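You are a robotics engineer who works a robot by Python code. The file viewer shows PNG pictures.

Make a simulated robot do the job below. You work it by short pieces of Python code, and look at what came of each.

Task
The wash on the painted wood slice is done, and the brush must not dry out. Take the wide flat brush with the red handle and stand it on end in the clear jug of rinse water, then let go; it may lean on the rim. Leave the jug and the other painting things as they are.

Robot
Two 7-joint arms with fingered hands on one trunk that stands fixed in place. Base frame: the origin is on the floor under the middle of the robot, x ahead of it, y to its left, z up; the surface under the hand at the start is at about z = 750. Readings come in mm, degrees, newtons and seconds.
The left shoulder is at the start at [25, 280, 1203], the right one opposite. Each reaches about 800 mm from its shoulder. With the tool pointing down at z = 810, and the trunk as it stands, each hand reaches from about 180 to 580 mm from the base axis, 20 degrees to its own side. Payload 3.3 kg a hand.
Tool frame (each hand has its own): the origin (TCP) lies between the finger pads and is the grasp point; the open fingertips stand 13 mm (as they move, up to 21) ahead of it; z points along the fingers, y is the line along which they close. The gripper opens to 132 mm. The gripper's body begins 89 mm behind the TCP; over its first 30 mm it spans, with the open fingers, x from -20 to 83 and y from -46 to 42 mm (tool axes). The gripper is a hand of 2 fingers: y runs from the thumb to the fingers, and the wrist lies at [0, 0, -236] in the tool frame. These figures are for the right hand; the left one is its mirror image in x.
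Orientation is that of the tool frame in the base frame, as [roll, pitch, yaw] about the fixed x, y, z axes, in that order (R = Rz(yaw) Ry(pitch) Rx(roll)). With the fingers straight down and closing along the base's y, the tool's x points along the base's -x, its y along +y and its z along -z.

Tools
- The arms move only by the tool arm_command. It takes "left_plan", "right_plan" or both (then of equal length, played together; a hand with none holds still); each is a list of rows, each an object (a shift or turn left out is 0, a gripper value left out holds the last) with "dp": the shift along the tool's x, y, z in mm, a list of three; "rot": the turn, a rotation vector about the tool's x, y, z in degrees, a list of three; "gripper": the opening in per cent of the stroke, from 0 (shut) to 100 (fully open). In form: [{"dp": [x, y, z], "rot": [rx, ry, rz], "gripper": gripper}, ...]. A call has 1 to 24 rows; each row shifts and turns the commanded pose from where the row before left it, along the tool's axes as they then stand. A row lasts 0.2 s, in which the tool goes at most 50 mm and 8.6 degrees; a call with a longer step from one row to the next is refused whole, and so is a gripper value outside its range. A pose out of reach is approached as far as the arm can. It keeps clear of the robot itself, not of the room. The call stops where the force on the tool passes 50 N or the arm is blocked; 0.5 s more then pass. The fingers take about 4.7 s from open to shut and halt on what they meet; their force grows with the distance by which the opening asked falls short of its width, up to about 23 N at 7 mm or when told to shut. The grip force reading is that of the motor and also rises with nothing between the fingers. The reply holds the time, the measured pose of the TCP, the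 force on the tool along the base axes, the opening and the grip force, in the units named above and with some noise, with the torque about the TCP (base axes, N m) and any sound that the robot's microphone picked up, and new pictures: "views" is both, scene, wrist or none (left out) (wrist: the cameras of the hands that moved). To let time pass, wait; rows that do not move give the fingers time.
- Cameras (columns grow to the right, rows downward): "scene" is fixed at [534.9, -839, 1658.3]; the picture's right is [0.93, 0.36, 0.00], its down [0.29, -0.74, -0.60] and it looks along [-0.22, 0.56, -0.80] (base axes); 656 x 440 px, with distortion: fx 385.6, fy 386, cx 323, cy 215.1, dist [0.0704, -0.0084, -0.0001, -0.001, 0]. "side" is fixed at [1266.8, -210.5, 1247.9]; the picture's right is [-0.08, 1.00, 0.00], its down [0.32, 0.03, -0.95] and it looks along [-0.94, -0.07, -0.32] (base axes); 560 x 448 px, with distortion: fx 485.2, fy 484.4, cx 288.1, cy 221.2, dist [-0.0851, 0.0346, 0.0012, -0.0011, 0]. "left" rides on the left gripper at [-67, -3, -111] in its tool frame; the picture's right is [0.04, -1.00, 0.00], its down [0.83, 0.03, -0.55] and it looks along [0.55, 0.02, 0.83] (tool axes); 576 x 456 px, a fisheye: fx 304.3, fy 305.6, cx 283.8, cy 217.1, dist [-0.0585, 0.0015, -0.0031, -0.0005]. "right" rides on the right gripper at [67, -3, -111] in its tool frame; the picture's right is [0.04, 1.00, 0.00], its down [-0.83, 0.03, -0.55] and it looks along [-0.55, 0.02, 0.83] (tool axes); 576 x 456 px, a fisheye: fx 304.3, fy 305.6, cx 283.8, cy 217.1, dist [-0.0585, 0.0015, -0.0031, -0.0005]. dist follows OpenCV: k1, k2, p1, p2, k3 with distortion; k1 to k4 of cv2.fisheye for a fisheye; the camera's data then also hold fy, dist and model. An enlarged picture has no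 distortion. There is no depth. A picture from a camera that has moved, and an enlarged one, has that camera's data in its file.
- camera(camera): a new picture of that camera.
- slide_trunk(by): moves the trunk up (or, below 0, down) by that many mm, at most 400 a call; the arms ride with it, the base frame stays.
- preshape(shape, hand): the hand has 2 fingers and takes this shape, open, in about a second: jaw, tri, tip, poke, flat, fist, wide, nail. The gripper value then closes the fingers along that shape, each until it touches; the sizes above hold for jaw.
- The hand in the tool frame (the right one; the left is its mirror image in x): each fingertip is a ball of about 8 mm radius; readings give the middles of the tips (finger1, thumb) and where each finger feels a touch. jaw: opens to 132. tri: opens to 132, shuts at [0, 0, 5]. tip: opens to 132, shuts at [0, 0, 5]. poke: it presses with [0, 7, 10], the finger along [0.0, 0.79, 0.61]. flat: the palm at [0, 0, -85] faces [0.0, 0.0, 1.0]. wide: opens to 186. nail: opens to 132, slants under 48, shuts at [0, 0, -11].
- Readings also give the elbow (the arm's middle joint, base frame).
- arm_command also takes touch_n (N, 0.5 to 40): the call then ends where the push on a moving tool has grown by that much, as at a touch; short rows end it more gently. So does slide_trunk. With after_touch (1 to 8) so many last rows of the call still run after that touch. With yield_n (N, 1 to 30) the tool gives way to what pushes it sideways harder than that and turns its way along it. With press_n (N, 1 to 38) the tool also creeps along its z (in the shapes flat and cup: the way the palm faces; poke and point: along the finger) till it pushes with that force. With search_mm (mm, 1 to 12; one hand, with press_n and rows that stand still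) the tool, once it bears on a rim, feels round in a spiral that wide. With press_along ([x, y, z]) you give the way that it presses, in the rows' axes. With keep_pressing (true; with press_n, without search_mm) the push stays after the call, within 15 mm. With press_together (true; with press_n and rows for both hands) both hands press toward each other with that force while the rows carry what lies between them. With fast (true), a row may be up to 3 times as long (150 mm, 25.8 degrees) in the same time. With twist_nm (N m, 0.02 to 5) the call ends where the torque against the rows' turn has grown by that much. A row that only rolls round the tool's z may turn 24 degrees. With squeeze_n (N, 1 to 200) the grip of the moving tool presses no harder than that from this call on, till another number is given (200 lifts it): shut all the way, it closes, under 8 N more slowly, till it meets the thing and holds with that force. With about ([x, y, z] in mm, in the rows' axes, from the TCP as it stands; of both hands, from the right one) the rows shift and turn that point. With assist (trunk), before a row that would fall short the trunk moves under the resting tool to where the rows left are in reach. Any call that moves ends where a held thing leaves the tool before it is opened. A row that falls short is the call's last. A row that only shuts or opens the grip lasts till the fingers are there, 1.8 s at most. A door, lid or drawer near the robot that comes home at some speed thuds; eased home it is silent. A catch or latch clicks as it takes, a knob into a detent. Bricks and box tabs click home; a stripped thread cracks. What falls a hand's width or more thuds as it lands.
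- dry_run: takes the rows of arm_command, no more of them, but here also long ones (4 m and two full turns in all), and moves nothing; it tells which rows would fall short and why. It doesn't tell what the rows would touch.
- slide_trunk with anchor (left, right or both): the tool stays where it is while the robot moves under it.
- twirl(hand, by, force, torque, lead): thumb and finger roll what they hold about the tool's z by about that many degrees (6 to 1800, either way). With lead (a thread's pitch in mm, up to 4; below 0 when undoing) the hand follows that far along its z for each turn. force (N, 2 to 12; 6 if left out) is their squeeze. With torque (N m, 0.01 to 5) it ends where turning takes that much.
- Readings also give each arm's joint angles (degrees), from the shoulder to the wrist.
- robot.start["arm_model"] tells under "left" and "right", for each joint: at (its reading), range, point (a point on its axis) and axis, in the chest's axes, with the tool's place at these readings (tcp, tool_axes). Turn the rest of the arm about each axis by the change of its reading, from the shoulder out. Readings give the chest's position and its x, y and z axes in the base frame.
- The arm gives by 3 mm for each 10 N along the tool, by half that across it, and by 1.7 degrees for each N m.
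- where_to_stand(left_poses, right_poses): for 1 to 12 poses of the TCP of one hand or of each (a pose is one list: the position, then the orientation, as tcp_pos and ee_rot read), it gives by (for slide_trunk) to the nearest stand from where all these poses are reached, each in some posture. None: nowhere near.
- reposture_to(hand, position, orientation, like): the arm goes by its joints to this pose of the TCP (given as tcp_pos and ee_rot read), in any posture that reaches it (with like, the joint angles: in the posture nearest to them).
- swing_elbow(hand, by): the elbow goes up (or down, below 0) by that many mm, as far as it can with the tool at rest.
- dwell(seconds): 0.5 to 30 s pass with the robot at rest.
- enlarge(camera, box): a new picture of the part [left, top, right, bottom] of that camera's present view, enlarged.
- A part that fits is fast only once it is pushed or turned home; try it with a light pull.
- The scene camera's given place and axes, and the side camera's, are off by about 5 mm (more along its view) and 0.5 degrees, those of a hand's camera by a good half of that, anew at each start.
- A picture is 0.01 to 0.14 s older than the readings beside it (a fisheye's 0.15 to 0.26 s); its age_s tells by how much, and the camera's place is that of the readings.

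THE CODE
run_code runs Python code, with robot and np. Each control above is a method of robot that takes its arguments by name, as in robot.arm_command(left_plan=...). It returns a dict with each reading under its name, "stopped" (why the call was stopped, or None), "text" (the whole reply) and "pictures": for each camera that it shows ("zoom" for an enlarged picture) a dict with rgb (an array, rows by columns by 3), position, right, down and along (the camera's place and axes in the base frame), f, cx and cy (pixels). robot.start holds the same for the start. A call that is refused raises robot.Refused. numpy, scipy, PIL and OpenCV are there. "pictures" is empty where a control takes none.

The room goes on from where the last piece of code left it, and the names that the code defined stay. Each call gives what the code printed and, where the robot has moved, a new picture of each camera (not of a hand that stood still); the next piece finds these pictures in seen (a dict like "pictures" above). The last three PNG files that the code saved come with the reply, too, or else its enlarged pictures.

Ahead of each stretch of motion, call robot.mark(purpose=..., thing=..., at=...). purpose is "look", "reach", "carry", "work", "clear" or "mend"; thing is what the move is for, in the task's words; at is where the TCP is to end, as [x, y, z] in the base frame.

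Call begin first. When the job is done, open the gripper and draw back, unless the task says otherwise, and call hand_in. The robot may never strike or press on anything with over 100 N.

Request:
begin()

```text
The code runs in /workdir/runs/start0.
clock: 0.0
left_tcp_pos: [283.6, -28.6, 1178.9]
left_ee_rot: [179.9, 0.0, -180.0]
left_contact_force: [0.5, -0.4, -0.9]
left_wrist_torque: [0.0, 0.0, -0.04]
left_gripper_width: 132.2
left_finger_force: 0.1
left_shape: jaw
left_fingertips: [[-0.8, 73.8, 5.3], [-0.3, -75.8, 5.3]]
left_joint angles: [151.6, -18.7, -102.7, 68.5, -83.0, 64.7, -95.6]
left_elbow: [161.5, 161.2, 1431.9]
right_tcp_pos: [341.0, -439.7, 1109.2]
right_ee_rot: [180.0, 0.0, -180.0]
right_contact_force: [0.4, 0.0, 0.2]
right_wrist_torque: [0.01, 0.0, -0.01]
right_gripper_width: 131.9
right_finger_force: 0.0
right_shape: jaw
right_fingertips: [[0.1, 73.8, 5.5], [-0.5, -74.6, 5.1]]
right_joint angles: [-15.1, 141.8, 18.9, 100.9, -71.6, 46.4, 35.7]
right_elbow: [116.1, -453.3, 1418.0]
trunk travel left (down, up): [-484.0, 277.0]
chest position: [7.5, -3.6, 1203.3]
chest axes: [[0.9997, 0.0003, -0.0263], [-0.0002, 1.0, 0.0022], [0.0263, -0.0022, 0.9997]]
at 0 s; pictures: scene, right, left, side
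```

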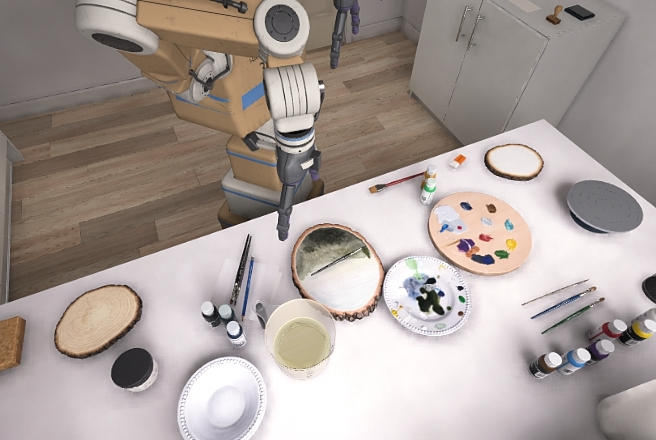

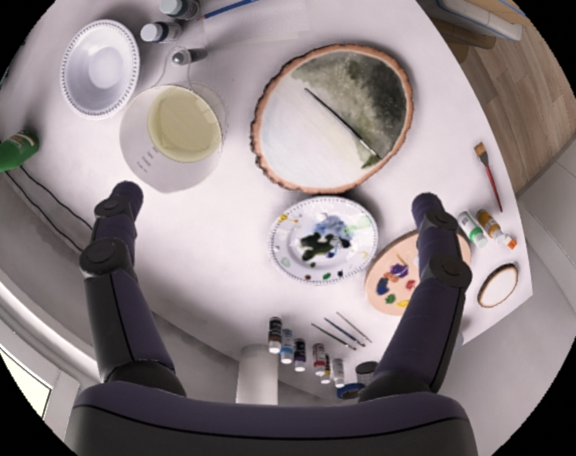

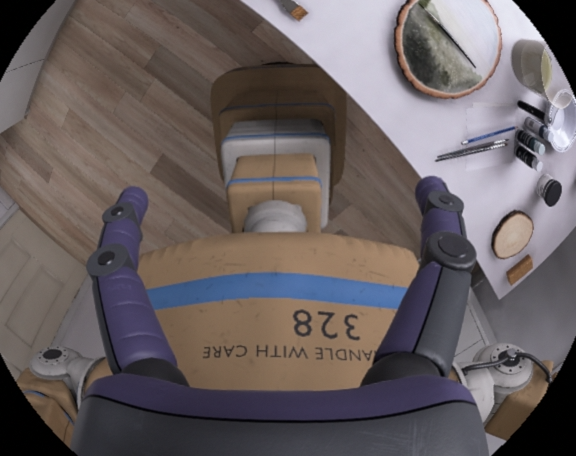

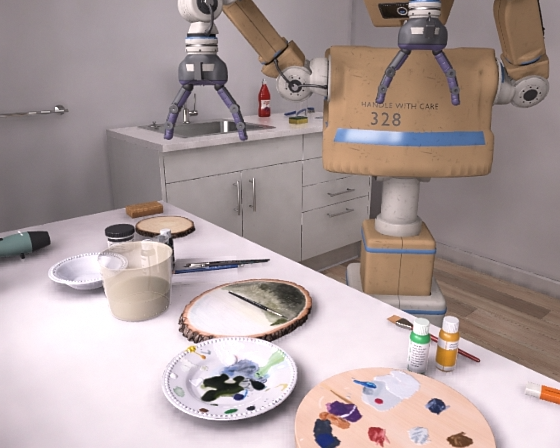

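```python
import cv2
from PIL import Image
P=robot.start['pictures']
for k,v in P.items():
    print(k,{a:(b if a!='rgb' else b.shape) for a,b in v.items()})
print(robot.start['arm_model'])
z1=robot.enlarge(camera='scene',box=[355,140,475,220])['pictures']['zoom']
z2=robot.enlarge(camera='side',box=[375,295,495,385])['pictures']['zoom']
z3=robot.enlarge(camera='right',box=[440,130,540,250])['pictures']['zoom']
for i,z in enumerate([z1,z2,z3]):
    print({a:(b if a!='rgb' else b.shape) for a,b in z.items()})
    Image.fromarray(z['rgb']).save(f'z{i}.png')
```

```text
scene {'position': array([ 534.9, -839. , 1658.3]), 'right': array([0.9332, 0.3594, 0.    ]), 'down': array([ 0.2864, -0.7437, -0.6041]), 'along': array([-0.2171,  0.5637, -0.7969]), 'f': 385.6, 'cx': 323.0, 'cy': 215.1, 'fy': 386.0, 'dist': array([ 0.0704, -0.0084, -0.0001, -0.001 ,  0.    ]), 'model': 'radial', 'age_s': 0.099, 'rgb': (440, 656, 3)}
right {'position': array([ 274.7, -442.8, 1222.3]), 'right': array([-3.830e-02,  9.993e-01,  2.000e-04]), 'down': array([0.8334, 0.0318, 0.5518]), 'along': array([ 0.5513,  0.0213, -0.834 ]), 'f': 304.3, 'cx': 283.8, 'cy': 217.1, 'fy': 305.6, 'dist': array([-0.0585,  0.0015, -0.0031, -0.0005]), 'model': 'fisheye', 'age_s': 0.208, 'rgb': (456, 576, 3)}
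left {'position': array([ 349.9,  -31.4, 1287.6]), 'right': array([-0.0408, -0.9992, -0.0024]), 'down': array([-0.8319,  0.0327,  0.5538]), 'along': array([-0.5533,  0.0246, -0.8326]), 'f': 304.3, 'cx': 283.8, 'cy': 217.1, 'fy': 305.6, 'dist': array([-0.0585,  0.0015, -0.0031, -0.0005]), 'model': 'fisheye', 'age_s': 0.24, 'rgb': (456, 576, 3)}
side {'position': array([1266.8, -210.5, 1247.9]), 'right': array([-0.0782,  0.9969,  0.    ]), 'down': array([ 0.3192,  0.025 , -0.9474]), 'along': array([-0.9445, -0.0741, -0.3202]), 'f': 485.2, 'cx': 288.1, 'cy': 221.2, 'fy': 484.4, 'dist': array([-0.0851,  0.0346,  0.0012, -0.0011,  0.    ]), 'model': 'radial', 'age_s': 0.08, 'rgb': (448, 560, 3)}
{'left': {'at': [151.63, -18.66, -102.74, 68.47, -82.96, 64.74, -95.55], 'range': [[-66.0, 170.0], [-23.0, 147.0], [-147.0, 147.0], [2.0, 144.0], [-84.0, 84.0], [-115.0, 115.0], [-172.0, 172.0]], 'point': [[16.7, 216.8, 0.4], [16.7, 282.9, 0.3], [55.8, 255.1, 73.3], [148.4, 164.1, 232.9], [200.8, -28.2, 250.1], [265.4, -22.1, 221.7], [266.9, -22.2, 166.7]], 'axis': [[-0.0001, -1.0, 0.0022], [-0.8812, 0.0011, 0.4727], [-0.4478, 0.3182, -0.8356], [0.8929, 0.2079, -0.3993], [-0.3994, -0.0435, -0.9157], [-0.0968, 0.9953, -0.0051], [-0.0278, 0.0024, 0.9996]], 'slides': [False, False, False, False, False, False, False], 'tcp': [272.0, -22.6, -14.6], 'tool_axes': [[-0.9996, -0.0002, -0.0278], [-0.0001, 1.0, -0.0024], [0.0278, -0.0024, -0.9996]]}, 'right': {'at': [-15.13, 141.82, 18.94, 100.85, -71.61, 46.41, 35.69], 'range': [[-66.0, 170.0], [-23.0, 147.0], [-147.0, 147.0], [2.0, 144.0], [-84.0, 84.0], [-115.0, 115.0], [-172.0, 172.0]], 'point': [[16.6, -211.5, 1.4], [16.6, -277.5, 1.5], [34.4, -331.4, 68.0], [103.1, -449.8, 221.6], [294.1, -393.0, 204.2], [325.4, -434.9, 156.4], [326.9, -435.1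, 101.4]], 'axis': [[-0.0001, -1.0, 0.0022], [-0.966, 0.0006, 0.2584], [0.2031, -0.6164, 0.7608], [-0.1624, 0.745, 0.647], [0.3813, -0.5573, 0.7375], [0.8123, 0.5828, 0.0205], [0.028, -0.004, -0.9996]], 'slides': [False, False, False, False, False, False, False], 'tcp': [332.0, -435.8, -79.9], 'tool_axes': [[-0.9996, 0.0006, -0.028], [0.0007, 1.0, -0.004], [0.028, -0.004, -0.9996]]}}
{'position': array([ 534.9, -839. , 1658.3]), 'right': array([0.9332, 0.3594, 0.    ]), 'down': array([ 0.2864, -0.7437, -0.6041]), 'along': array([-0.2171,  0.5637, -0.7969]), 'f': 2131.3, 'cx': -176.3, 'cy': 415.0, 'age_s': 0.099, 'rgb': (444, 656, 3)}
{'position': array([1266.8, -210.5, 1247.9]), 'right': array([-0.0782,  0.9969,  0.    ]), 'down': array([ 0.3192,  0.025 , -0.9474]), 'along': array([-0.9445, -0.0741, -0.3202]), 'f': 2180.7, 'cx': -392.7, 'cy': -321.2, 'age_s': 0.08, 'rgb': (445, 560, 3)}
{'position': array([ 274.7, -442.8, 1222.3]), 'right': array([-3.830e-02,  9.993e-01,  2.000e-04]), 'down': array([0.8334, 0.0318, 0.5518]), 'along': array([ 0.5513,  0.0213, -0.834 ]), 'f': 804.9, 'cx': -464.7, 'cy': 400.8, 'age_s': 0.208, 'rgb': (576, 576, 3)}
at 0 s; pictures: z0.png, z1.png, z2.png
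```

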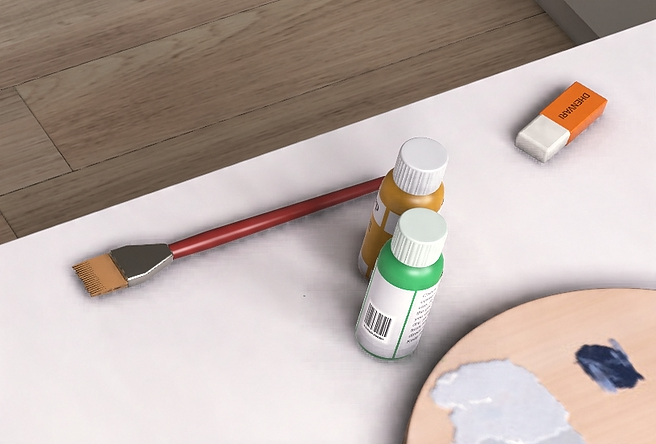

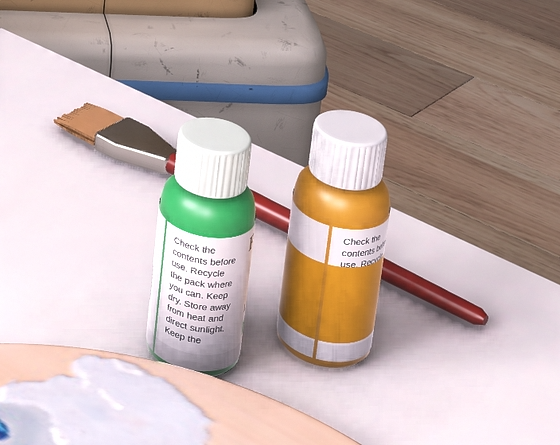

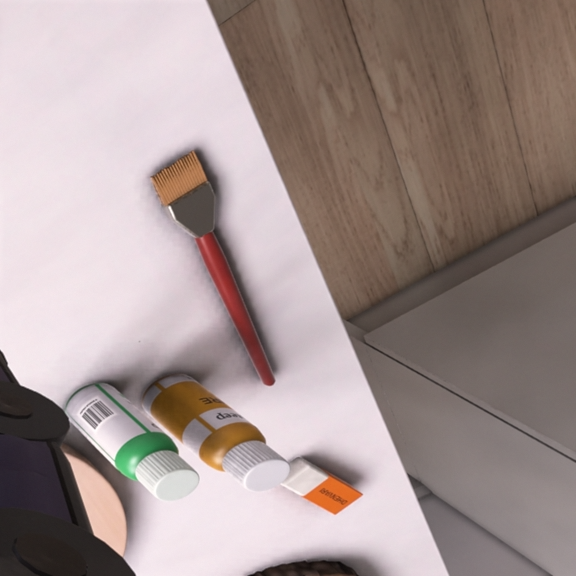

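```python
def ray(c,u,v):
    f=c['f'];fy=c.get('fy',f)
    K=np.array([[f,0,c['cx']],[0,fy,c['cy']],[0,0,1.]])
    pt=np.array([[[u,v]]],float)
    m=c.get('model')
    if m=='fisheye': x,y=cv2.fisheye.undistortPoints(pt,K,np.array(c['dist'],float))[0,0]
    elif m=='radial': x,y=cv2.undistortPoints(pt,K,np.array(c['dist'],float))[0,0]
    else: x,y=(u-c['cx'])/f,(v-c['cy'])/fy
    d=x*np.array(c['right'])+y*np.array(c['down'])+np.array(c['along'])
    return np.array(c['position'],float),d/np.linalg.norm(d)
def onz(c,u,v,z):
    o,d=ray(c,u,v);return o+d*(z-o[2])/d[2]
def tri(*obs):
    A=np.zeros((3,3));b=np.zeros(3);rs=[ray(*o) for o in obs]
    for o,d in rs:
        M=np.eye(3)-np.outer(d,d);A+=M;b+=M@o
    p=np.linalg.solve(A,b)
    return p,[round(float(np.linalg.norm(np.cross(p-o,d))),1) for o,d in rs]
def proj(c,p):
    p=np.atleast_2d(np.array(p,float))-np.array(c['position'])
    q=np.stack([p@c['right'],p@c['down'],p@c['along']],1)
    f=c['f'];fy=c.get('fy',f)
    K=np.array([[f,0,c['cx']],[0,fy,c['cy']],[0,0,1.]])
    m=c.get('model')
    if m=='fisheye': return cv2.fisheye.projectPoints(q[None],np.zeros(3),np.zeros(3),K,np.array(c['dist'],float))[0][0]
    return cv2.projectPoints(q,np.zeros(3),np.zeros(3),K,np.array(c['dist'],float) if m=='radial' else np.zeros(5))[0][:,0]
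np.set_printoptions(precision=1,suppress=True)
print('bristle corner A',tri((z1,73,266),(z2,87,103),(z3,195,150)))
print('bristle corner B',tri((z1,90,296),(z2,54,121),(z3,150,178)))
print('ferrule neck',tri((z1,171,251),(z2,170,163),(z3,204,235)))
print('end',tri((z2,486,319),(z3,271,384)))
print('green cap',tri((z1,423,226),(z2,215,134),(z3,177,485)))
print('yellow cap',tri((z1,424,154),(z2,350,127),(z3,266,475)))
for z in (750,755,760):
    print(z,onz(z1,171,251,z),onz(z2,170,163,z),onz(z3,204,235,z),onz(z2,486,319,z),onz(z3,271,384,z))
j1=robot.enlarge(camera='scene',box=[235,280,365,395])['pictures']['zoom']
j2=robot.enlarge(camera='side',box=[70,220,200,335])['pictures']['zoom']
j3=robot.enlarge(camera='right',box=[100,35,260,205])['pictures']['zoom']
for i,z in enumerate([j1,j2,j3]):
    Image.fromarray(z['rgb']).save(f'j{i}.png')
```

```text
bristle corner A (array([389.5, -62.3, 761.1]), [7.4, 5.0, 4.4])
bristle corner B (array([405.6, -79.4, 760.5]), [8.3, 4.7, 5.4])
ferrule neck (array([438.3, -33.6, 762.3]), [8.3, 5.9, 4.9])
end (array([546.6,  64.1, 761. ]), [1.9, 1.9])
green cap (array([562.7, -46.6, 847.6]), [7.0, 4.5, 4.7])
yellow cap (array([553.3,   3.2, 847.5]), [7.6, 4.8, 4.9])
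750 [429.5 -16.5 750. ] [428.  -33.4 750. ] [448.1 -21.6 750. ] [532.6  68.2 750. ] [553.4  79.1 750. ]
755 [430.1 -21.1 755. ] [436.4 -35.2 755. ] [446.2 -26.1 755. ] [540.   65.4 755. ] [550.5  73.5 755. ]
760 [430.7 -25.6 760. ] [444.9 -37.  760. ] [444.4 -30.5 760. ] [547.3  62.6 760. ] [547.5  68.  760. ]
at 0 s; pictures: j0.png, j1.png, j2.png
```

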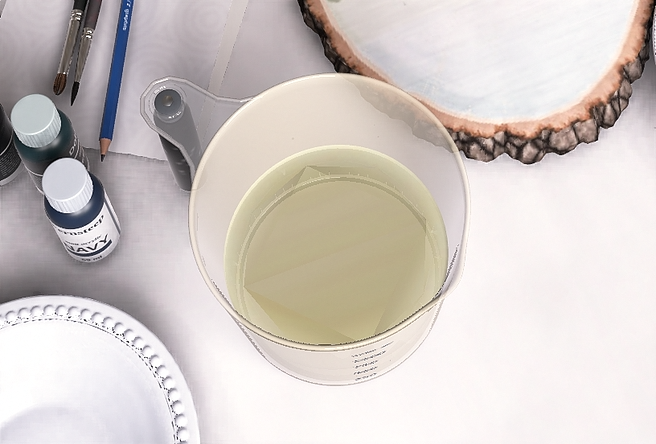

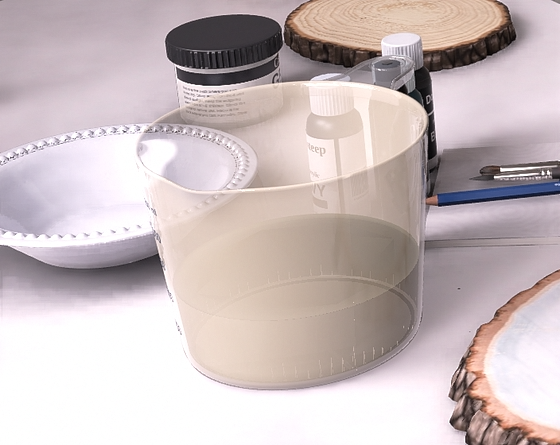

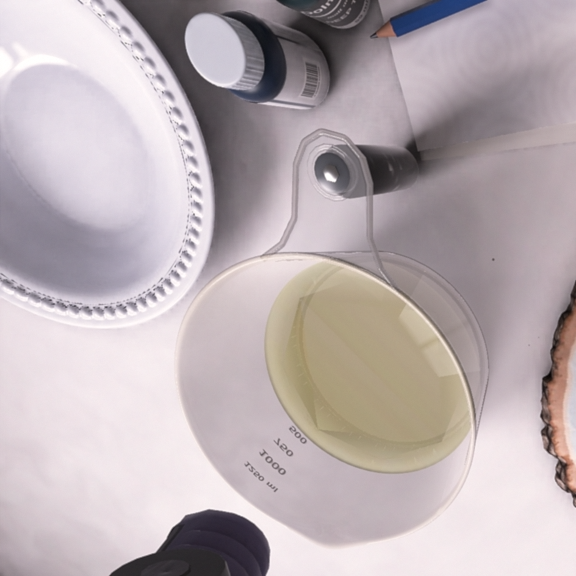

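```python
from scipy.optimize import least_squares
rim=[(j1,[(335,74),(290,81),(245,103),(210,143),(190,210),(200,265),(235,315),(280,340),(330,348),(380,338),(468,215),(460,160),(425,108),(380,82)]),
     (j2,[(137,150),(160,119),(200,101),(250,88),(310,81),(370,86),(410,99),(428,122),(410,150),(370,168),(310,183),(260,189)]),
     (j3,[(176,360),(190,305),(225,268),(290,254),(350,265),(410,300),(455,355),(476,430),(460,490),(420,527),(205,450),(250,500)])]
def fit(obs,x0):
    def res(x):
        return np.array([np.linalg.norm(onz(c,u,v,x[2])[:2]-x[:2])-x[3] for c,ps in obs for u,v in ps])
    r=least_squares(res,x0);return r.x,np.abs(r.fun).mean()
print(fit(rim,[500,-570,870,65]))
for pair in ([0,1],[0,2],[1,2]): print(pair,fit([rim[i] for i in pair],[500,-570,870,65]))
base=[(j1,[(250,345),(290,376),(340,385),(390,370),(425,338)]),(j2,[(190,362),(220,382),(280,390),(340,381),(390,359),(418,330)]),(j3,[(400,254),(440,277),(470,315),(488,365)])]
print('base',fit(base,[500,-570,755,55]))
print('spout',tri((j1,445,297),(j2,200,192),(j3,330,545)))
print('handle',tri((j1,168,103),(j2,388,63),(j3,332,172)))
print('navy cap',tri((j1,65,178),(j2,329,78),(j3,212,50)))
print('pencil tip',tri((j1,102,160),(j3,371,37)))
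water=[(j1,[(335,146),(270,168),(232,215),(224,255),(400,167),(440,215),(448,255)]),(j3,[(265,340),(275,395),(320,450),(390,472),(450,455),(280,290)]),(j2,[(320,213),(250,222),(200,245),(380,221),(410,240),(250,320),(320,315),(380,295)])]
print('water',fit(water,[500,-570,810,55]))
l1=robot.enlarge(camera='left',box=[255,0,335,50])['pictures']['zoom']
Image.fromarray(l1['rgb']).save('l1.png')
print({a:(b if a!='rgb' else b.shape) for a,b in l1.items()})
```

```text
(array([ 391.7, -585.5,  873.5,   73.6]), np.float64(2.549198908370586))
[0, 1] (array([ 388.4, -585.5,  872.2,   73.8]), np.float64(2.4572083943571554))
[0, 2] (array([ 390.1, -584.6,  881.1,   72.4]), np.float64(1.7472403094863584))
[1, 2] (array([ 395.1, -587. ,  873.9,   73.6]), np.float64(0.7966436570632075))
base (array([ 391.1, -587.9,  751.2,   57.9]), np.float64(2.246699829620368))
spout (array([ 466.1, -603.5,  872.4]), [6.6, 1.6, 6.2])
handle (array([ 286.7, -565.7,  874.9]), [4.8, 3.0, 2.9])
navy cap (array([ 245.8, -617.3,  848.6]), [5.6, 3.9, 2.8])
pencil tip (array([ 230.9, -573. ,  769.5]), [4.0, 4.0])
water (array([ 391.7, -587.8,  795.7,   65.3]), np.float64(2.8561295833253824))
{'position': array([ 349.9,  -31.4, 1287.6]), 'right': array([-0., -1., -0.]), 'down': array([-0.8,  0. ,  0.6]), 'along': array([-0.6,  0. , -0.8]), 'f': 1704.0, 'cx': 205.7, 'cy': 1599.3, 'age_s': 0.24, 'rgb': (576, 576, 3)}
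at 0 s; pictures: l1.png
```

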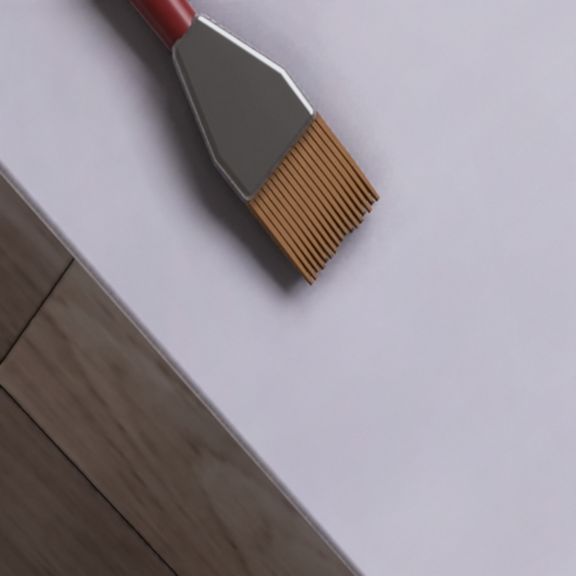

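```python
from scipy.spatial.transform import Rotation as Rot, Slerp
print('A',tri((l1,311,285),(z2,87,103),(z3,195,150)))
print('B',tri((l1,380,198),(z2,54,121),(z3,150,178)))
print('neck',tri((l1,185,30),(z2,170,163),(z3,204,235)))
def eul(R): return Rot.from_matrix(R).as_euler('xyz',degrees=True)
def mat(e): return Rot.from_euler('xyz',e,degrees=True).as_matrix()
def Rap(az,pitch):
    # fingers point along azimuth az, pitch below horizontal; camera side up/outward
    a,p=np.radians([az,pitch]);h=np.array([np.cos(a),np.sin(a),0]);up=np.array([0,0,1.])
    z=h*np.cos(p)-up*np.sin(p);x=h*np.sin(p)+up*np.cos(p)
    return np.stack([x,np.cross(z,x),z],1)
G=np.array([482,6,752.]);RG=Rap(42,90)
J=np.array([393,-587.])
for az in (-90,-70,-50,-30,-10,10,42):
    h=np.array([np.cos(np.radians(az)),np.sin(np.radians(az))])
    Pp=np.r_[J+h*55,859];Rp=Rap(az,30)
    r=robot.where_to_stand(right_poses=[list(G)+list(eul(RG)),list(G+[0,0,130])+list(eul(RG)),list(Pp)+list(eul(Rp)),list(Pp+[0,0,150])+list(eul(Rp))])
    print(az,r['text'])
print(robot.where_to_stand(right_poses=[list(G)+list(eul(RG))])['text'])
print([k for k in robot.start])
```

```text
A (array([390.3, -60.7, 757.4]), [5.3, 3.7, 4.6])
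B (array([406.9, -77.7, 756.7]), [5.8, 3.1, 5.1])
neck (array([439.2, -32. , 758.4]), [6.0, 4.2, 5.5])
-90 by: None
-70 by: None
-50 by: None
-30 by: None
-10 by: None
10 by: None
42 by: None
by: None
['stopped', 'text', 'clock', 'left_tcp_pos', 'left_ee_rot', 'left_contact_force', 'left_wrist_torque', 'left_gripper_width', 'left_finger_force', 'left_shape', 'left_fingertips', 'left_joint angles', 'left_elbow', 'right_tcp_pos', 'right_ee_rot', 'right_contact_force', 'right_wrist_torque', 'right_gripper_width', 'right_finger_force', 'right_shape', 'right_fingertips', 'right_joint angles', 'right_elbow', 'trunk travel left (down, up)', 'chest position', 'chest axes', 'pictures', 'arm_model']
at 0 s; pictures: scene, side
```

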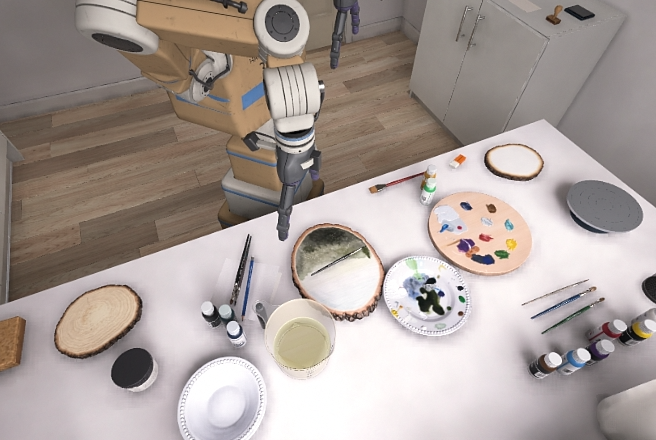

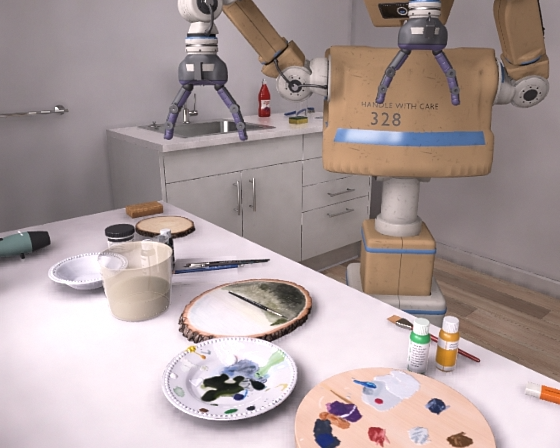

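```python
AM=robot.start['arm_model']
S=robot.start
CP=np.array(S['chest position']);CA=np.array(S['chest axes'])
def fk(hand,q,cp=None,ca=None,full=False):
    cp=CP if cp is None else cp; ca=CA if ca is None else ca
    m=AM[hand];R=ca.T.copy();t=np.array(cp,float);pts=[];axs=[]
    for i in range(7):
        p=np.array(m['point'][i]);a=np.array(m['axis'][i]);a=a/np.linalg.norm(a)
        pts.append(R@p+t);axs.append(R@a)
        Ri=cv2.Rodrigues(a*np.radians(q[i]-m['at'][i]))[0]
        t=t+R@(p-Ri@p);R=R@Ri
    P_=R@np.array(m['tcp'])+t;Rt=R@np.array(m['tool_axes']).T
    return (P_,Rt,np.array(pts),np.array(axs)) if full else (P_,Rt)
for h in('left','right'):
    p,R,pts,_=fk(h,S[h+'_joint angles'],full=True);print(p,eul(R),S[h+'_tcp_pos']);print(pts)
def ik(hand,p,R,q0,cp=None,ca=None,w=0.002,margin=3):
    rg=np.array(AM[hand]['range']);lo=rg[:,0]+margin;hi=rg[:,1]-margin
    q0=np.clip(q0,lo+1e-3,hi-1e-3)
    def res(q):
        a,b=fk(hand,q,cp,ca);return np.r_[a-p,200*Rot.from_matrix(b@R.T).as_rotvec(),w*(q-q0)]
    def jac(q):
        a,b,pts,axs=fk(hand,q,cp,ca,True)
        return np.vstack([np.cross(axs,a-pts).T*np.pi/180,200*axs.T*np.pi/180,w*np.eye(7)])
    r=least_squares(res,q0,jac,bounds=(lo,hi),max_nfev=80)
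    return r.x,np.linalg.norm(r.fun[:6])
rng=np.random.default_rng(0)
def iks(hand,p,R,cp=None,n=12,ca=None):
    rg=np.array(AM[hand]['range']);o=[ik(hand,p,R,rng.uniform(rg[:,0],rg[:,1]),cp,ca) for _ in range(n)]
    return sorted(o,key=lambda x:x[1])
for dz in (0,-100,-200,-300):
    print(dz,iks('right',G,RG,CP+[0,0,dz])[:2])
T0=np.array([398.5,-69.5,757]);E0=np.array([548,66,757.]);u=(E0-T0)/np.linalg.norm(E0-T0);print(u,np.linalg.norm(E0-T0))
for s in (70,90,110,130):
  for pitch in (100,90,85,80,70):
    o=[]
    for flip in (0,1):
        R=Rap(42,pitch)@(np.diag([-1,-1,1.]) if flip else np.eye(3))
        o.append(robot.where_to_stand(right_poses=[list(T0+u*s-[0,0,5])+list(eul(R))])['text'])
    print(s,pitch,o)
```

```text
[ 278.8  -26.1 1181.1] [179.9   0.1 179.9] [283.6, -28.6, 1178.9]
[[  24.2  213.2 1203.7]
 [  24.1  279.3 1203.8]
 [  65.2  251.3 1275.6]
 [ 162.   159.8 1432.5]
 [ 214.7  -32.6 1447.7]
 [ 278.5  -26.4 1417.5]
 [ 278.5  -26.3 1362.5]]
[ 337.1 -439.2 1113.6] [-179.9    0.1  180. ] [341.0, -439.7, 1109.2]
[[  24.2 -215.1 1203.8]
 [  24.2 -281.1 1203.8]
 [  43.7 -335.2 1269.6]
 [ 116.4 -454.  1421.1]
 [ 306.8 -397.1 1398.7]
 [ 336.8 -438.8 1350. ]
 [ 336.9 -438.9 1295. ]]
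0 [(array([ 54.7, -20. , -24.5,  25.7, -34.1, -73.1, 111.9]), np.float64(23.72498744730779)), (array([ 54.7, -20. , -24.5,  25.7, -34.1, -73.1, 111.9]), np.float64(23.724987511186846))]
-100 [(array([ 69.6, -20. , -18. ,  19.6, -65.7, -76.5, 139. ]), np.float64(22.652125162879038)), (array([ 69.6, -20. , -18. ,  19.6, -65.7, -76.5, 139. ]), np.float64(22.652125188911487))]
-200 [(array([ 87.1, -20. ,  -3.4,   5. , -75. , -81.7, 143.4]), np.float64(31.02575864309989)), (array([  51.8,  -20. ,  -35.5,   69.1,   31.2, -112. ,   58.8]), np.float64(50.084670518899486))]
-300 [(array([ 129. ,  -20. , -144. ,   55.4,  -31.9,   62.4, -125.1]), np.float64(25.094866089805368)), (array([ 129. ,  -20. , -144. ,   55.4,  -31.9,   62.4, -125.1]), np.float64(25.09486609002477))]
[0.7 0.7 0. ] 201.76843162397827
70 100 ['by: None', 'by: None']
70 90 ['by: None', 'by: None']
70 85 ['by: None', 'by: -100.0']
70 80 ['by: None', 'by: -100.0']
70 70 ['by: 0.0', 'by: -100.0']
90 100 ['by: None', 'by: None']
90 90 ['by: None', 'by: None']
90 85 ['by: None', 'by: None']
90 80 ['by: None', 'by: -100.0']
90 70 ['by: -200.0', 'by: -100.0']
110 100 ['by: None', 'by: None']
110 90 ['by: None', 'by: None']
110 85 ['by: None', 'by: None']
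110 80 ['by: None', 'by: -100.0']
110 70 ['by: 0.0', 'by: -100.0']
130 100 ['by: None', 'by: None']
130 90 ['by: None', 'by: None']
130 85 ['by: None', 'by: None']
130 80 ['by: None', 'by: None']
130 70 ['by: None', 'by: -100.0']
at 0 s; pictures: scene, side
```

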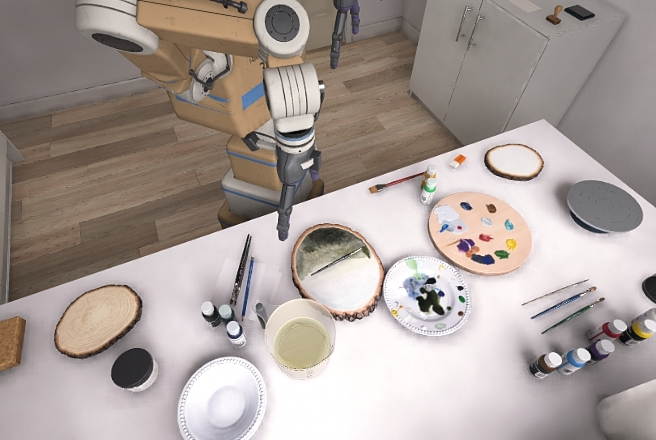

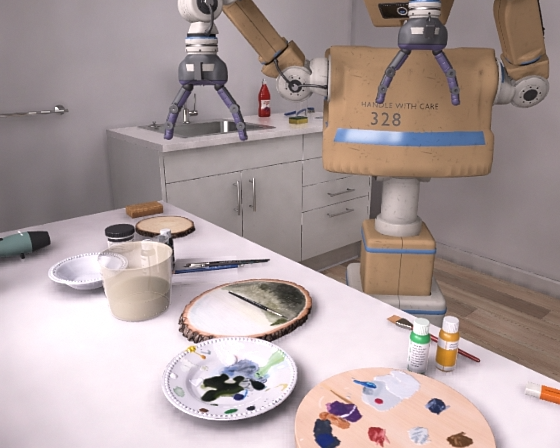

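```python
h1=robot.enlarge(camera='side',box=[360,0,480,115])['pictures']['zoom']
h2=robot.enlarge(camera='scene',box=[250,130,350,250])['pictures']['zoom']
h3=robot.enlarge(camera='side',box=[150,40,260,150])['pictures']['zoom']
for i,z in enumerate([h1,h2,h3]):
    Image.fromarray(z['rgb']).resize((z['rgb'].shape[1]*2,z['rgb'].shape[0]*2),Image.LANCZOS).save(f'h{i}.png')
```

```text
at 0 s; pictures: h0.png, h1.png, h2.png
```

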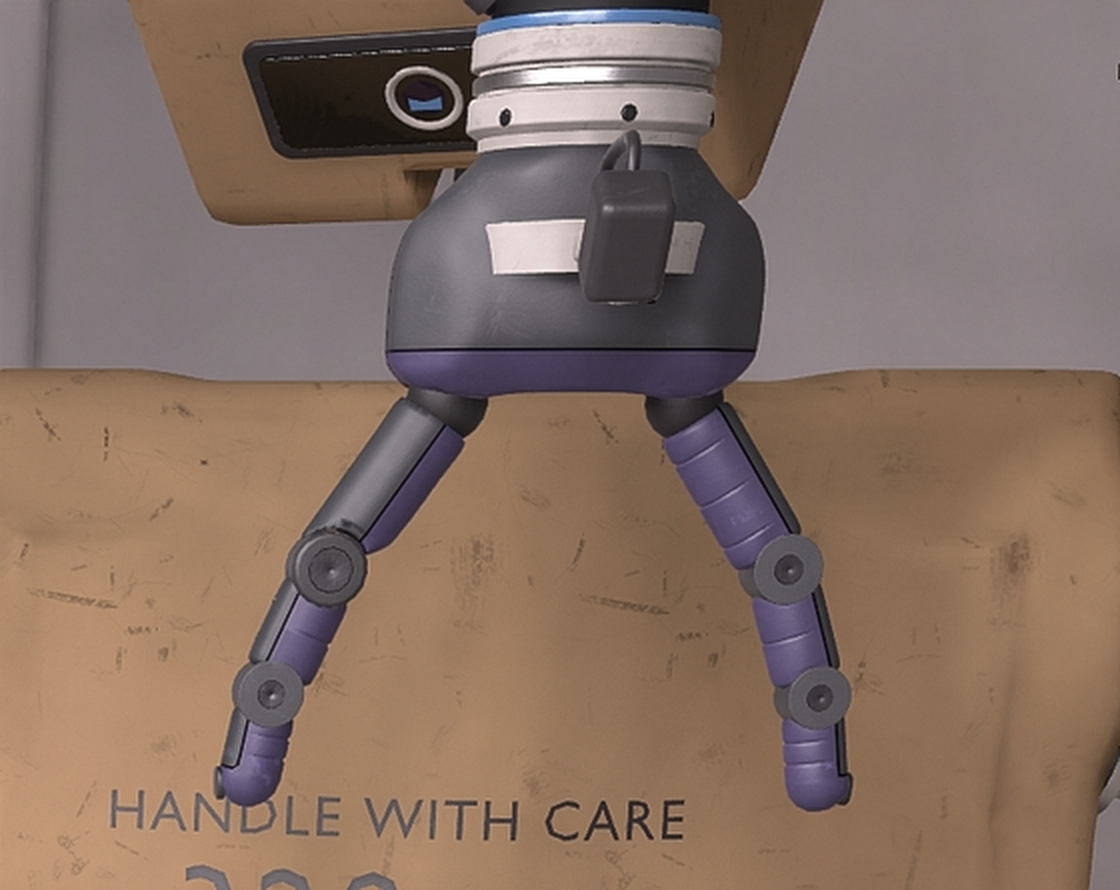

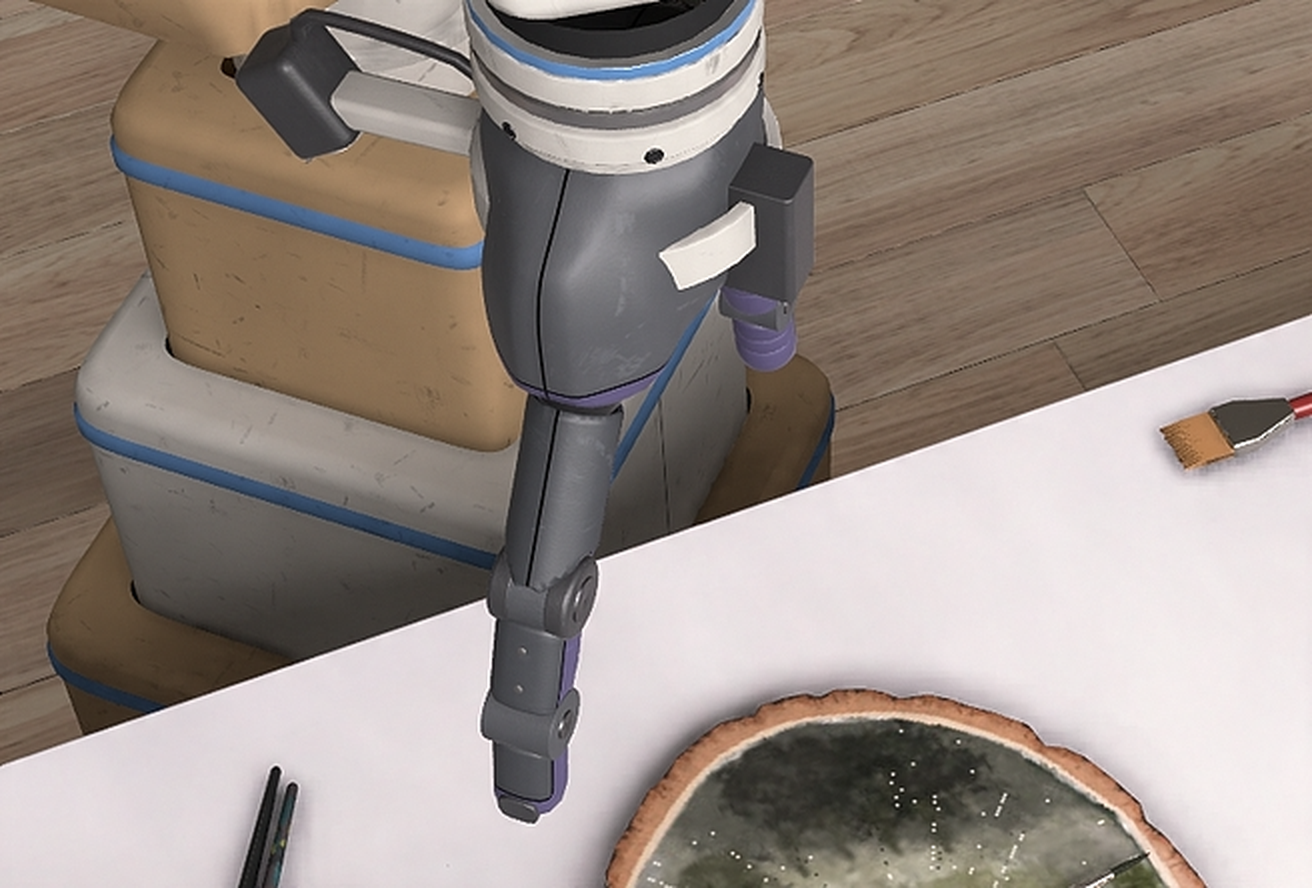

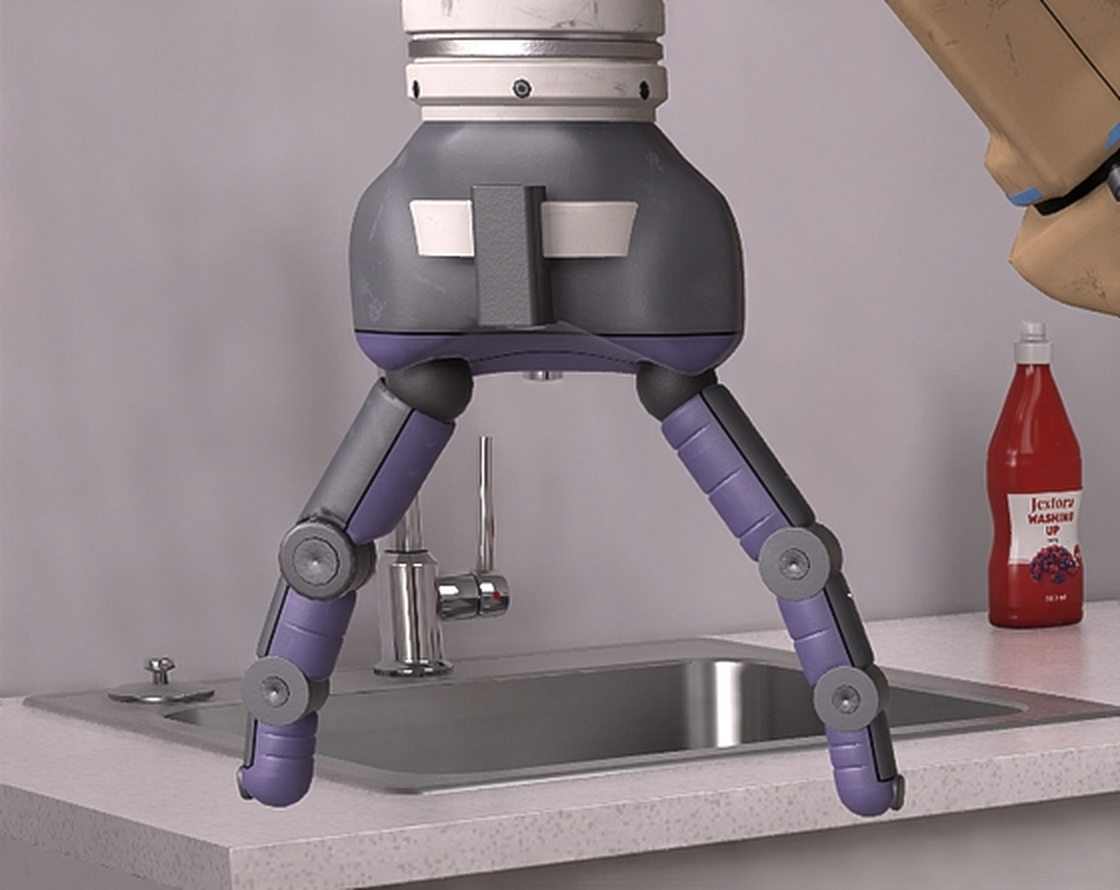

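```python
last=robot.start
def pose(h,r=None):
    r=r or last
    return np.array(r[h+'_tcp_pos'],float),mat(r[h+'_ee_rot'])
FL=np.diag([-1,-1,1.])
def Lap(az,p): return Rap(az,p)@FL
def rel(poses,grips=None):
    rows=[]
    for i in range(1,len(poses)):
        (p0,R0),(p1,R1)=poses[i-1],poses[i]
        row={'dp':[float(x) for x in R0.T@(p1-p0)],'rot':[float(x) for x in Rot.from_matrix(R0.T@R1).as_rotvec(degrees=True)]}
        if grips is not None and grips[i-1] is not None: row['gripper']=float(grips[i-1])
        rows.append(row)
    return rows
GL=T0+u*78;GL[2]=750
print(GL)
for H,az,pt in [([430,-80,950],-45,20),([430,-80,950],-30,30),([450,-80,950],-20,45),([420,-100,980],-45,10),([400,-60,950],-80,40)]:
    ps=[pose('left'),(GL+[0,0,80],Lap(42,90)),(GL,Lap(42,90)),(GL+[0,0,130],Lap(42,90)),(np.array(H,float),Lap(az,pt))]
    r=robot.dry_run(left_plan=rel(ps));print(H,az,pt,r['text'])
```

```text
[456.3 -17.1 750. ]
[430, -80, 950] -45 20 left hand would fall short: row 1, 2, 3, 4 (row 1: the arm would meet the robot's body; short by 268.0 mm and 29.0 degrees; another posture of the arm reaches the last pose; with assist the robot looks for a place from which the rows are in reach)
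left fingertips at the last pose, as now bent (base frame): [[483.0, -29.0, 949.0], [378.0, -134.0, 949.0]]
[430, -80, 950] -30 30 left hand would fall short: row 1, 2, 3, 4 (row 1: the arm would meet the robot's body; short by 268.0 mm and 29.0 degrees; another posture of the arm reaches the last pose; with assist the robot looks for a place from which the rows are in reach)
left fingertips at the last pose, as now bent (base frame): [[469.0, -16.0, 948.0], [394.0, -145.0, 948.0]]
[450, -80, 950] -20 45 left hand would fall short: row 1, 2, 3, 4 (row 1: the arm would meet the robot's body; short by 268.0 mm and 29.0 degrees; another posture of the arm reaches the last pose; with assist the robot looks for a place from which the rows are in reach)
left fingertips at the last pose, as now bent (base frame): [[476.0, -10.0, 947.0], [425.0, -150.0, 947.0]]
[420, -100, 980] -45 10 left hand would fall short: row 1, 2, 3, 4 (row 1: the arm would meet the robot's body; short by 268.0 mm and 29.0 degrees; another posture of the arm reaches the last pose; with assist the robot looks for a place from which the rows are in reach)
left fingertips at the last pose, as now bent (base frame): [[474.0, -49.0, 980.0], [368.0, -154.0, 980.0]]
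[400, -60, 950] -80 40 left hand would fall short: row 1, 2, 3, 4 (row 1: the arm would meet the robot's body; short by 268.0 mm and 29.0 degrees; another posture of the arm reaches the last pose; with assist the robot looks for a place from which the rows are in reach)
left fingertips at the last pose, as now bent (base frame): [[471.0, -49.0, 948.0], [325.0, -75.0, 948.0]]
at 0 s; pictures: scene, side
```

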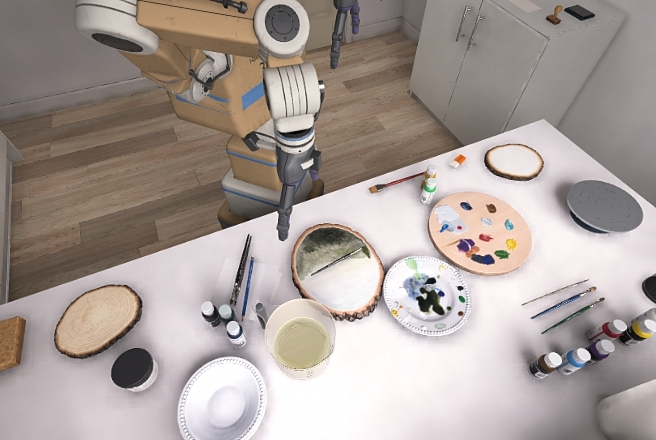

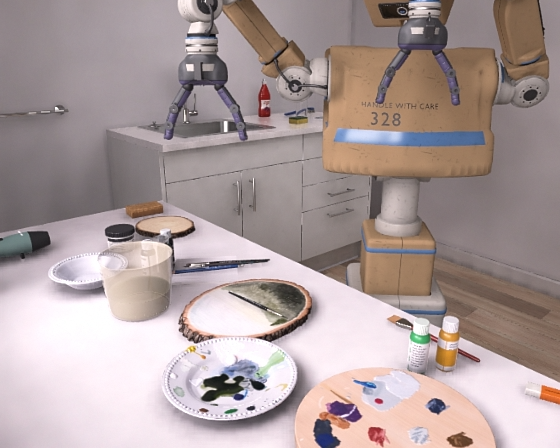

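```python
for s in (70,90,110,130,170,190):
  for pitch in (110,100,90,80,70):
    o=[]
    for flip in (0,1):
        R=Lap(42,pitch)@(FL if flip else np.eye(3))
        o.append(robot.where_to_stand(left_poses=[list(T0+u*s-[0,0,7])+list(eul(R))])['text'])
    print(s,pitch,o)
for dz in (0,-100,-200,-300):
    print(dz)
    for q,e in iks('left',GL,Lap(42,90),CP+[0,0,dz],n=16)[:10]: print('  ',q,round(e,1),fk('left',q,CP+[0,0,dz],full=True)[2][3])
```

```text
70 110 ['by: -400.0', 'by: -400.0']
70 100 ['by: None', 'by: -400.0']
70 90 ['by: None', 'by: None']
70 80 ['by: None', 'by: None']
70 70 ['by: None', 'by: None']
90 110 ['by: -300.0', 'by: -300.0']
90 100 ['by: None', 'by: -400.0']
90 90 ['by: None', 'by: None']
90 80 ['by: None', 'by: None']
90 70 ['by: None', 'by: None']
110 110 ['by: -300.0', 'by: -300.0']
110 100 ['by: None', 'by: -400.0']
110 90 ['by: None', 'by: None']
110 80 ['by: None', 'by: None']
110 70 ['by: None', 'by: None']
130 110 ['by: None', 'by: None']
130 100 ['by: None', 'by: -400.0']
130 90 ['by: None', 'by: None']
130 80 ['by: None', 'by: None']
130 70 ['by: None', 'by: None']
170 110 ['by: None', 'by: None']
170 100 ['by: None', 'by: None']
170 90 ['by: None', 'by: None']
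170 80 ['by: None', 'by: None']
170 70 ['by: None', 'by: None']
190 110 ['by: None', 'by: None']
190 100 ['by: None', 'by: None']
190 90 ['by: None', 'by: -300.0']
190 80 ['by: None', 'by: None']
190 70 ['by: None', 'by: None']
0
   [  52.4  -20.   -27.5   29.4  -42.4  -74.2 -153.7] 19.7 [ 249.4  167.5 1054.3]
   [  52.4  -20.   -27.5   29.4  -42.4  -74.2 -153.7] 19.7 [ 249.4  167.5 1054.3]
   [ 36.7 -20.  -27.3  53.1  -4.8 -86.5 169. ] 31.7 [200.6 167.5 998.9]
   [ 36.7 -20.  -27.3  53.1  -4.8 -86.5 169. ] 31.7 [200.6 167.5 998.9]
   [ 36.7 -20.  -27.3  53.1  -4.8 -86.5 169. ] 31.7 [200.6 167.5 998.9]
   [ 36.7 -20.  -27.3  53.1  -4.8 -86.5 169. ] 31.7 [200.6 167.5 998.9]
   [ 36.7 -20.  -27.3  53.1  -4.8 -86.5 169. ] 31.7 [200.6 167.5 998.9]
   [ 36.7 -20.  -27.3  53.1  -4.8 -86.5 169. ] 31.7 [200.6 167.5 998.9]
   [  79.4  -20.  -121.5   36.4  -56.5   12.8  -73.4] 32.2 [ 280.8  157.1 1134.5]
   [  79.4  -20.  -121.5   36.4  -56.5   12.8  -73.4] 32.2 [ 280.8  157.1 1134.4]
-100
   [  94.8  -20.  -120.5   45.2  -63.3   23.   -67. ] 21.1 [ 289.8  156.9 1105.3]
   [  94.8  -20.  -120.5   45.2  -63.3   23.   -67. ] 21.1 [ 289.8  156.9 1105.3]
   [  94.8  -20.  -120.5   45.2  -63.3   23.   -67. ] 21.1 [ 289.8  156.9 1105.3]
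   [  94.8  -20.  -120.5   45.2  -63.3   23.   -67. ] 21.1 [ 289.8  156.9 1105.3]
   [  94.8  -20.  -120.5   45.2  -63.3   23.   -67. ] 21.1 [ 289.8  156.9 1105.3]
   [  94.8  -20.  -120.5   45.2  -63.3   23.   -67. ] 21.1 [ 289.8  156.9 1105.3]
   [  94.8  -20.  -120.5   45.2  -63.3   23.   -67. ] 21.1 [ 289.8  156.9 1105.3]
   [  41.4  -20.   -38.5   68.6   28.8 -107.5  146.8] 34.4 [213.2 163.2 913. ]
   [  41.4  -20.   -38.5   68.6   28.8 -107.5  146.8] 34.4 [213.2 163.2 913. ]
   [  41.4  -20.   -38.5   68.6   28.8 -107.5  146.8] 34.4 [213.2 163.2 913. ]
-200
   [ 112.3  -20.  -125.9   53.4  -59.6   39.6  -58.2] 18.2 [ 278.3  158.2 1083.4]
   [ 112.3  -20.  -125.9   53.4  -59.6   39.6  -58.2] 18.2 [ 278.3  158.2 1083.4]
   [ 112.3  -20.  -125.9   53.4  -59.6   39.6  -58.2] 18.2 [ 278.3  158.2 1083.4]
   [ 112.3  -20.  -125.9   53.4  -59.6   39.6  -58.2] 18.2 [ 278.3  158.2 1083.4]
   [  47.9  -20.   -38.8   74.1   29.7 -112.   147.4] 55.1 [233.6 163.1 835.8]
   [  47.9  -20.   -38.8   74.1   29.7 -112.   147.4] 55.1 [233.6 163.1 835.8]
   [ 93.1 -20.  144.    5.   81.   40.9  52.1] 63.5 [304.1 195.4 989.7]
   [ 93.1 -20.  144.    5.   81.   40.9  52.1] 63.5 [304.1 195.4 989.7]
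   [ 84.5 -20.   14.5   5.  -23.1 -95.3 169. ] 80.5 [301.5 186.4 998. ]
   [ 84.5 -20.   14.5   5.  -23.1 -95.3 169. ] 80.5 [301.5 186.4 998. ]
-300
   [ 130.3  -20.  -137.    59.3  -40.6   58.8  -43.8] 21.2 [ 244.7  161.6 1055.7]
   [ 130.3  -20.  -137.    59.3  -40.6   58.8  -43.8] 21.2 [ 244.7  161.6 1055.7]
   [  96.3  -20.    22.2    5.   -19.9 -105.9  169. ] 83.5 [298.2 189.8 953.7]
   [  96.3  -20.    22.2    5.   -19.9 -105.9  169. ] 83.5 [298.2 189.8 953.7]
   [102.4 -20.  144.    5.   81.   38.1  53.5] 99.8 [302.7 195.4 935. ]
   [  54.   -20.   -37.8   79.6   28.1 -112.   149.8] 103.9 [250.4 163.4 759. ]
   [  54.   -20.   -37.8   79.6   28.1 -112.   149.8] 103.9 [250.4 163.4 759. ]
   [  54.   -20.   -37.8   79.6   28.1 -112.   149.8] 103.9 [250.4 163.4 759. ]
   [  54.   -20.   -37.8   79.6   28.1 -112.   149.8] 103.9 [250.4 163.4 759. ]
   [  54.   -20.   -37.8   79.6   28.1 -112.   149.8] 103.9 [250.4 163.4 759. ]
at 0 s; pictures: scene, side
```

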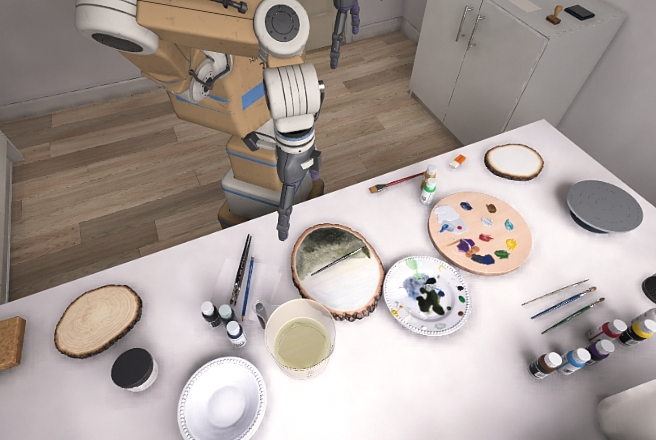

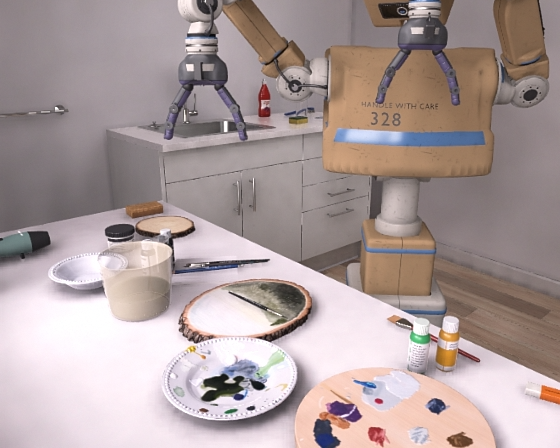

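```python
def rollu(a): return Rot.from_rotvec(u*np.radians(a)).as_matrix()
# sign: wrist toward the left shoulder
print((rollu(-10)@Lap(42,90))@[0,0,-236])
import time;t0=time.time()
def wts(h,p,R):
    t=robot.where_to_stand(**{h+'_poses':[list(p)+list(eul(R))]})['text'];return t[4:].replace('.0','')
for s in (78,105):
  for pitch in (120,110,100,90,80):
    print('L',s,pitch,[(ro,wts('left',T0+u*s-[0,0,7],rollu(-ro)@Lap(42,pitch)),wts('left',T0+u*s-[0,0,7],rollu(-ro)@Lap(42,pitch)@FL)) for ro in (0,4,8,12,16)],round(time.time()-t0))
```

```text
[-27.5  30.4 232.4]
L 78 120 [(0, '-300', '-300'), (4, '-300', '-300'), (8, '-300', '-300'), (12, '-300', '-300'), (16, '-300', '-300')] 1
L 78 110 [(0, '-300', '-300'), (4, '-300', '-300'), (8, '-300', '-300'), (12, '-300', '-300'), (16, '-300', '-300')] 3
L 78 100 [(0, 'None', '-400'), (4, '-300', '-400'), (8, '-300', '-300'), (12, '-300', '-300'), (16, '-300', '-300')] 4
L 78 90 [(0, 'None', 'None'), (4, '-400', 'None'), (8, '-300', '-300'), (12, '-300', '-300'), (16, '-200', '-200')] 6
L 78 80 [(0, 'None', 'None'), (4, 'None', 'None'), (8, 'None', '-400'), (12, '-200', '-200'), (16, '-200', '-200')] 7
L 105 120 [(0, 'None', 'None'), (4, '-300', '-300'), (8, '-300', '-300'), (12, '-300', '-300'), (16, '-300', '-300')] 8
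L 105 110 [(0, '-300', '-300'), (4, '-300', '-300'), (8, '-300', '-300'), (12, '-300', '-300'), (16, '-300', '-300')] 10
L 105 100 [(0, 'None', '-400'), (4, '-300', '-300'), (8, '-300', '-300'), (12, '-300', '-300'), (16, '-300', '-300')] 11
L 105 90 [(0, 'None', 'None'), (4, 'None', 'None'), (8, '-300', '-300'), (12, '-300', '-300'), (16, '-200', '-200')] 13
L 105 80 [(0, 'None', 'None'), (4, 'None', 'None'), (8, '-200', '-200'), (12, '-300', '-300'), (16, '-200', '-200')] 14
at 0 s; pictures: scene, side
```

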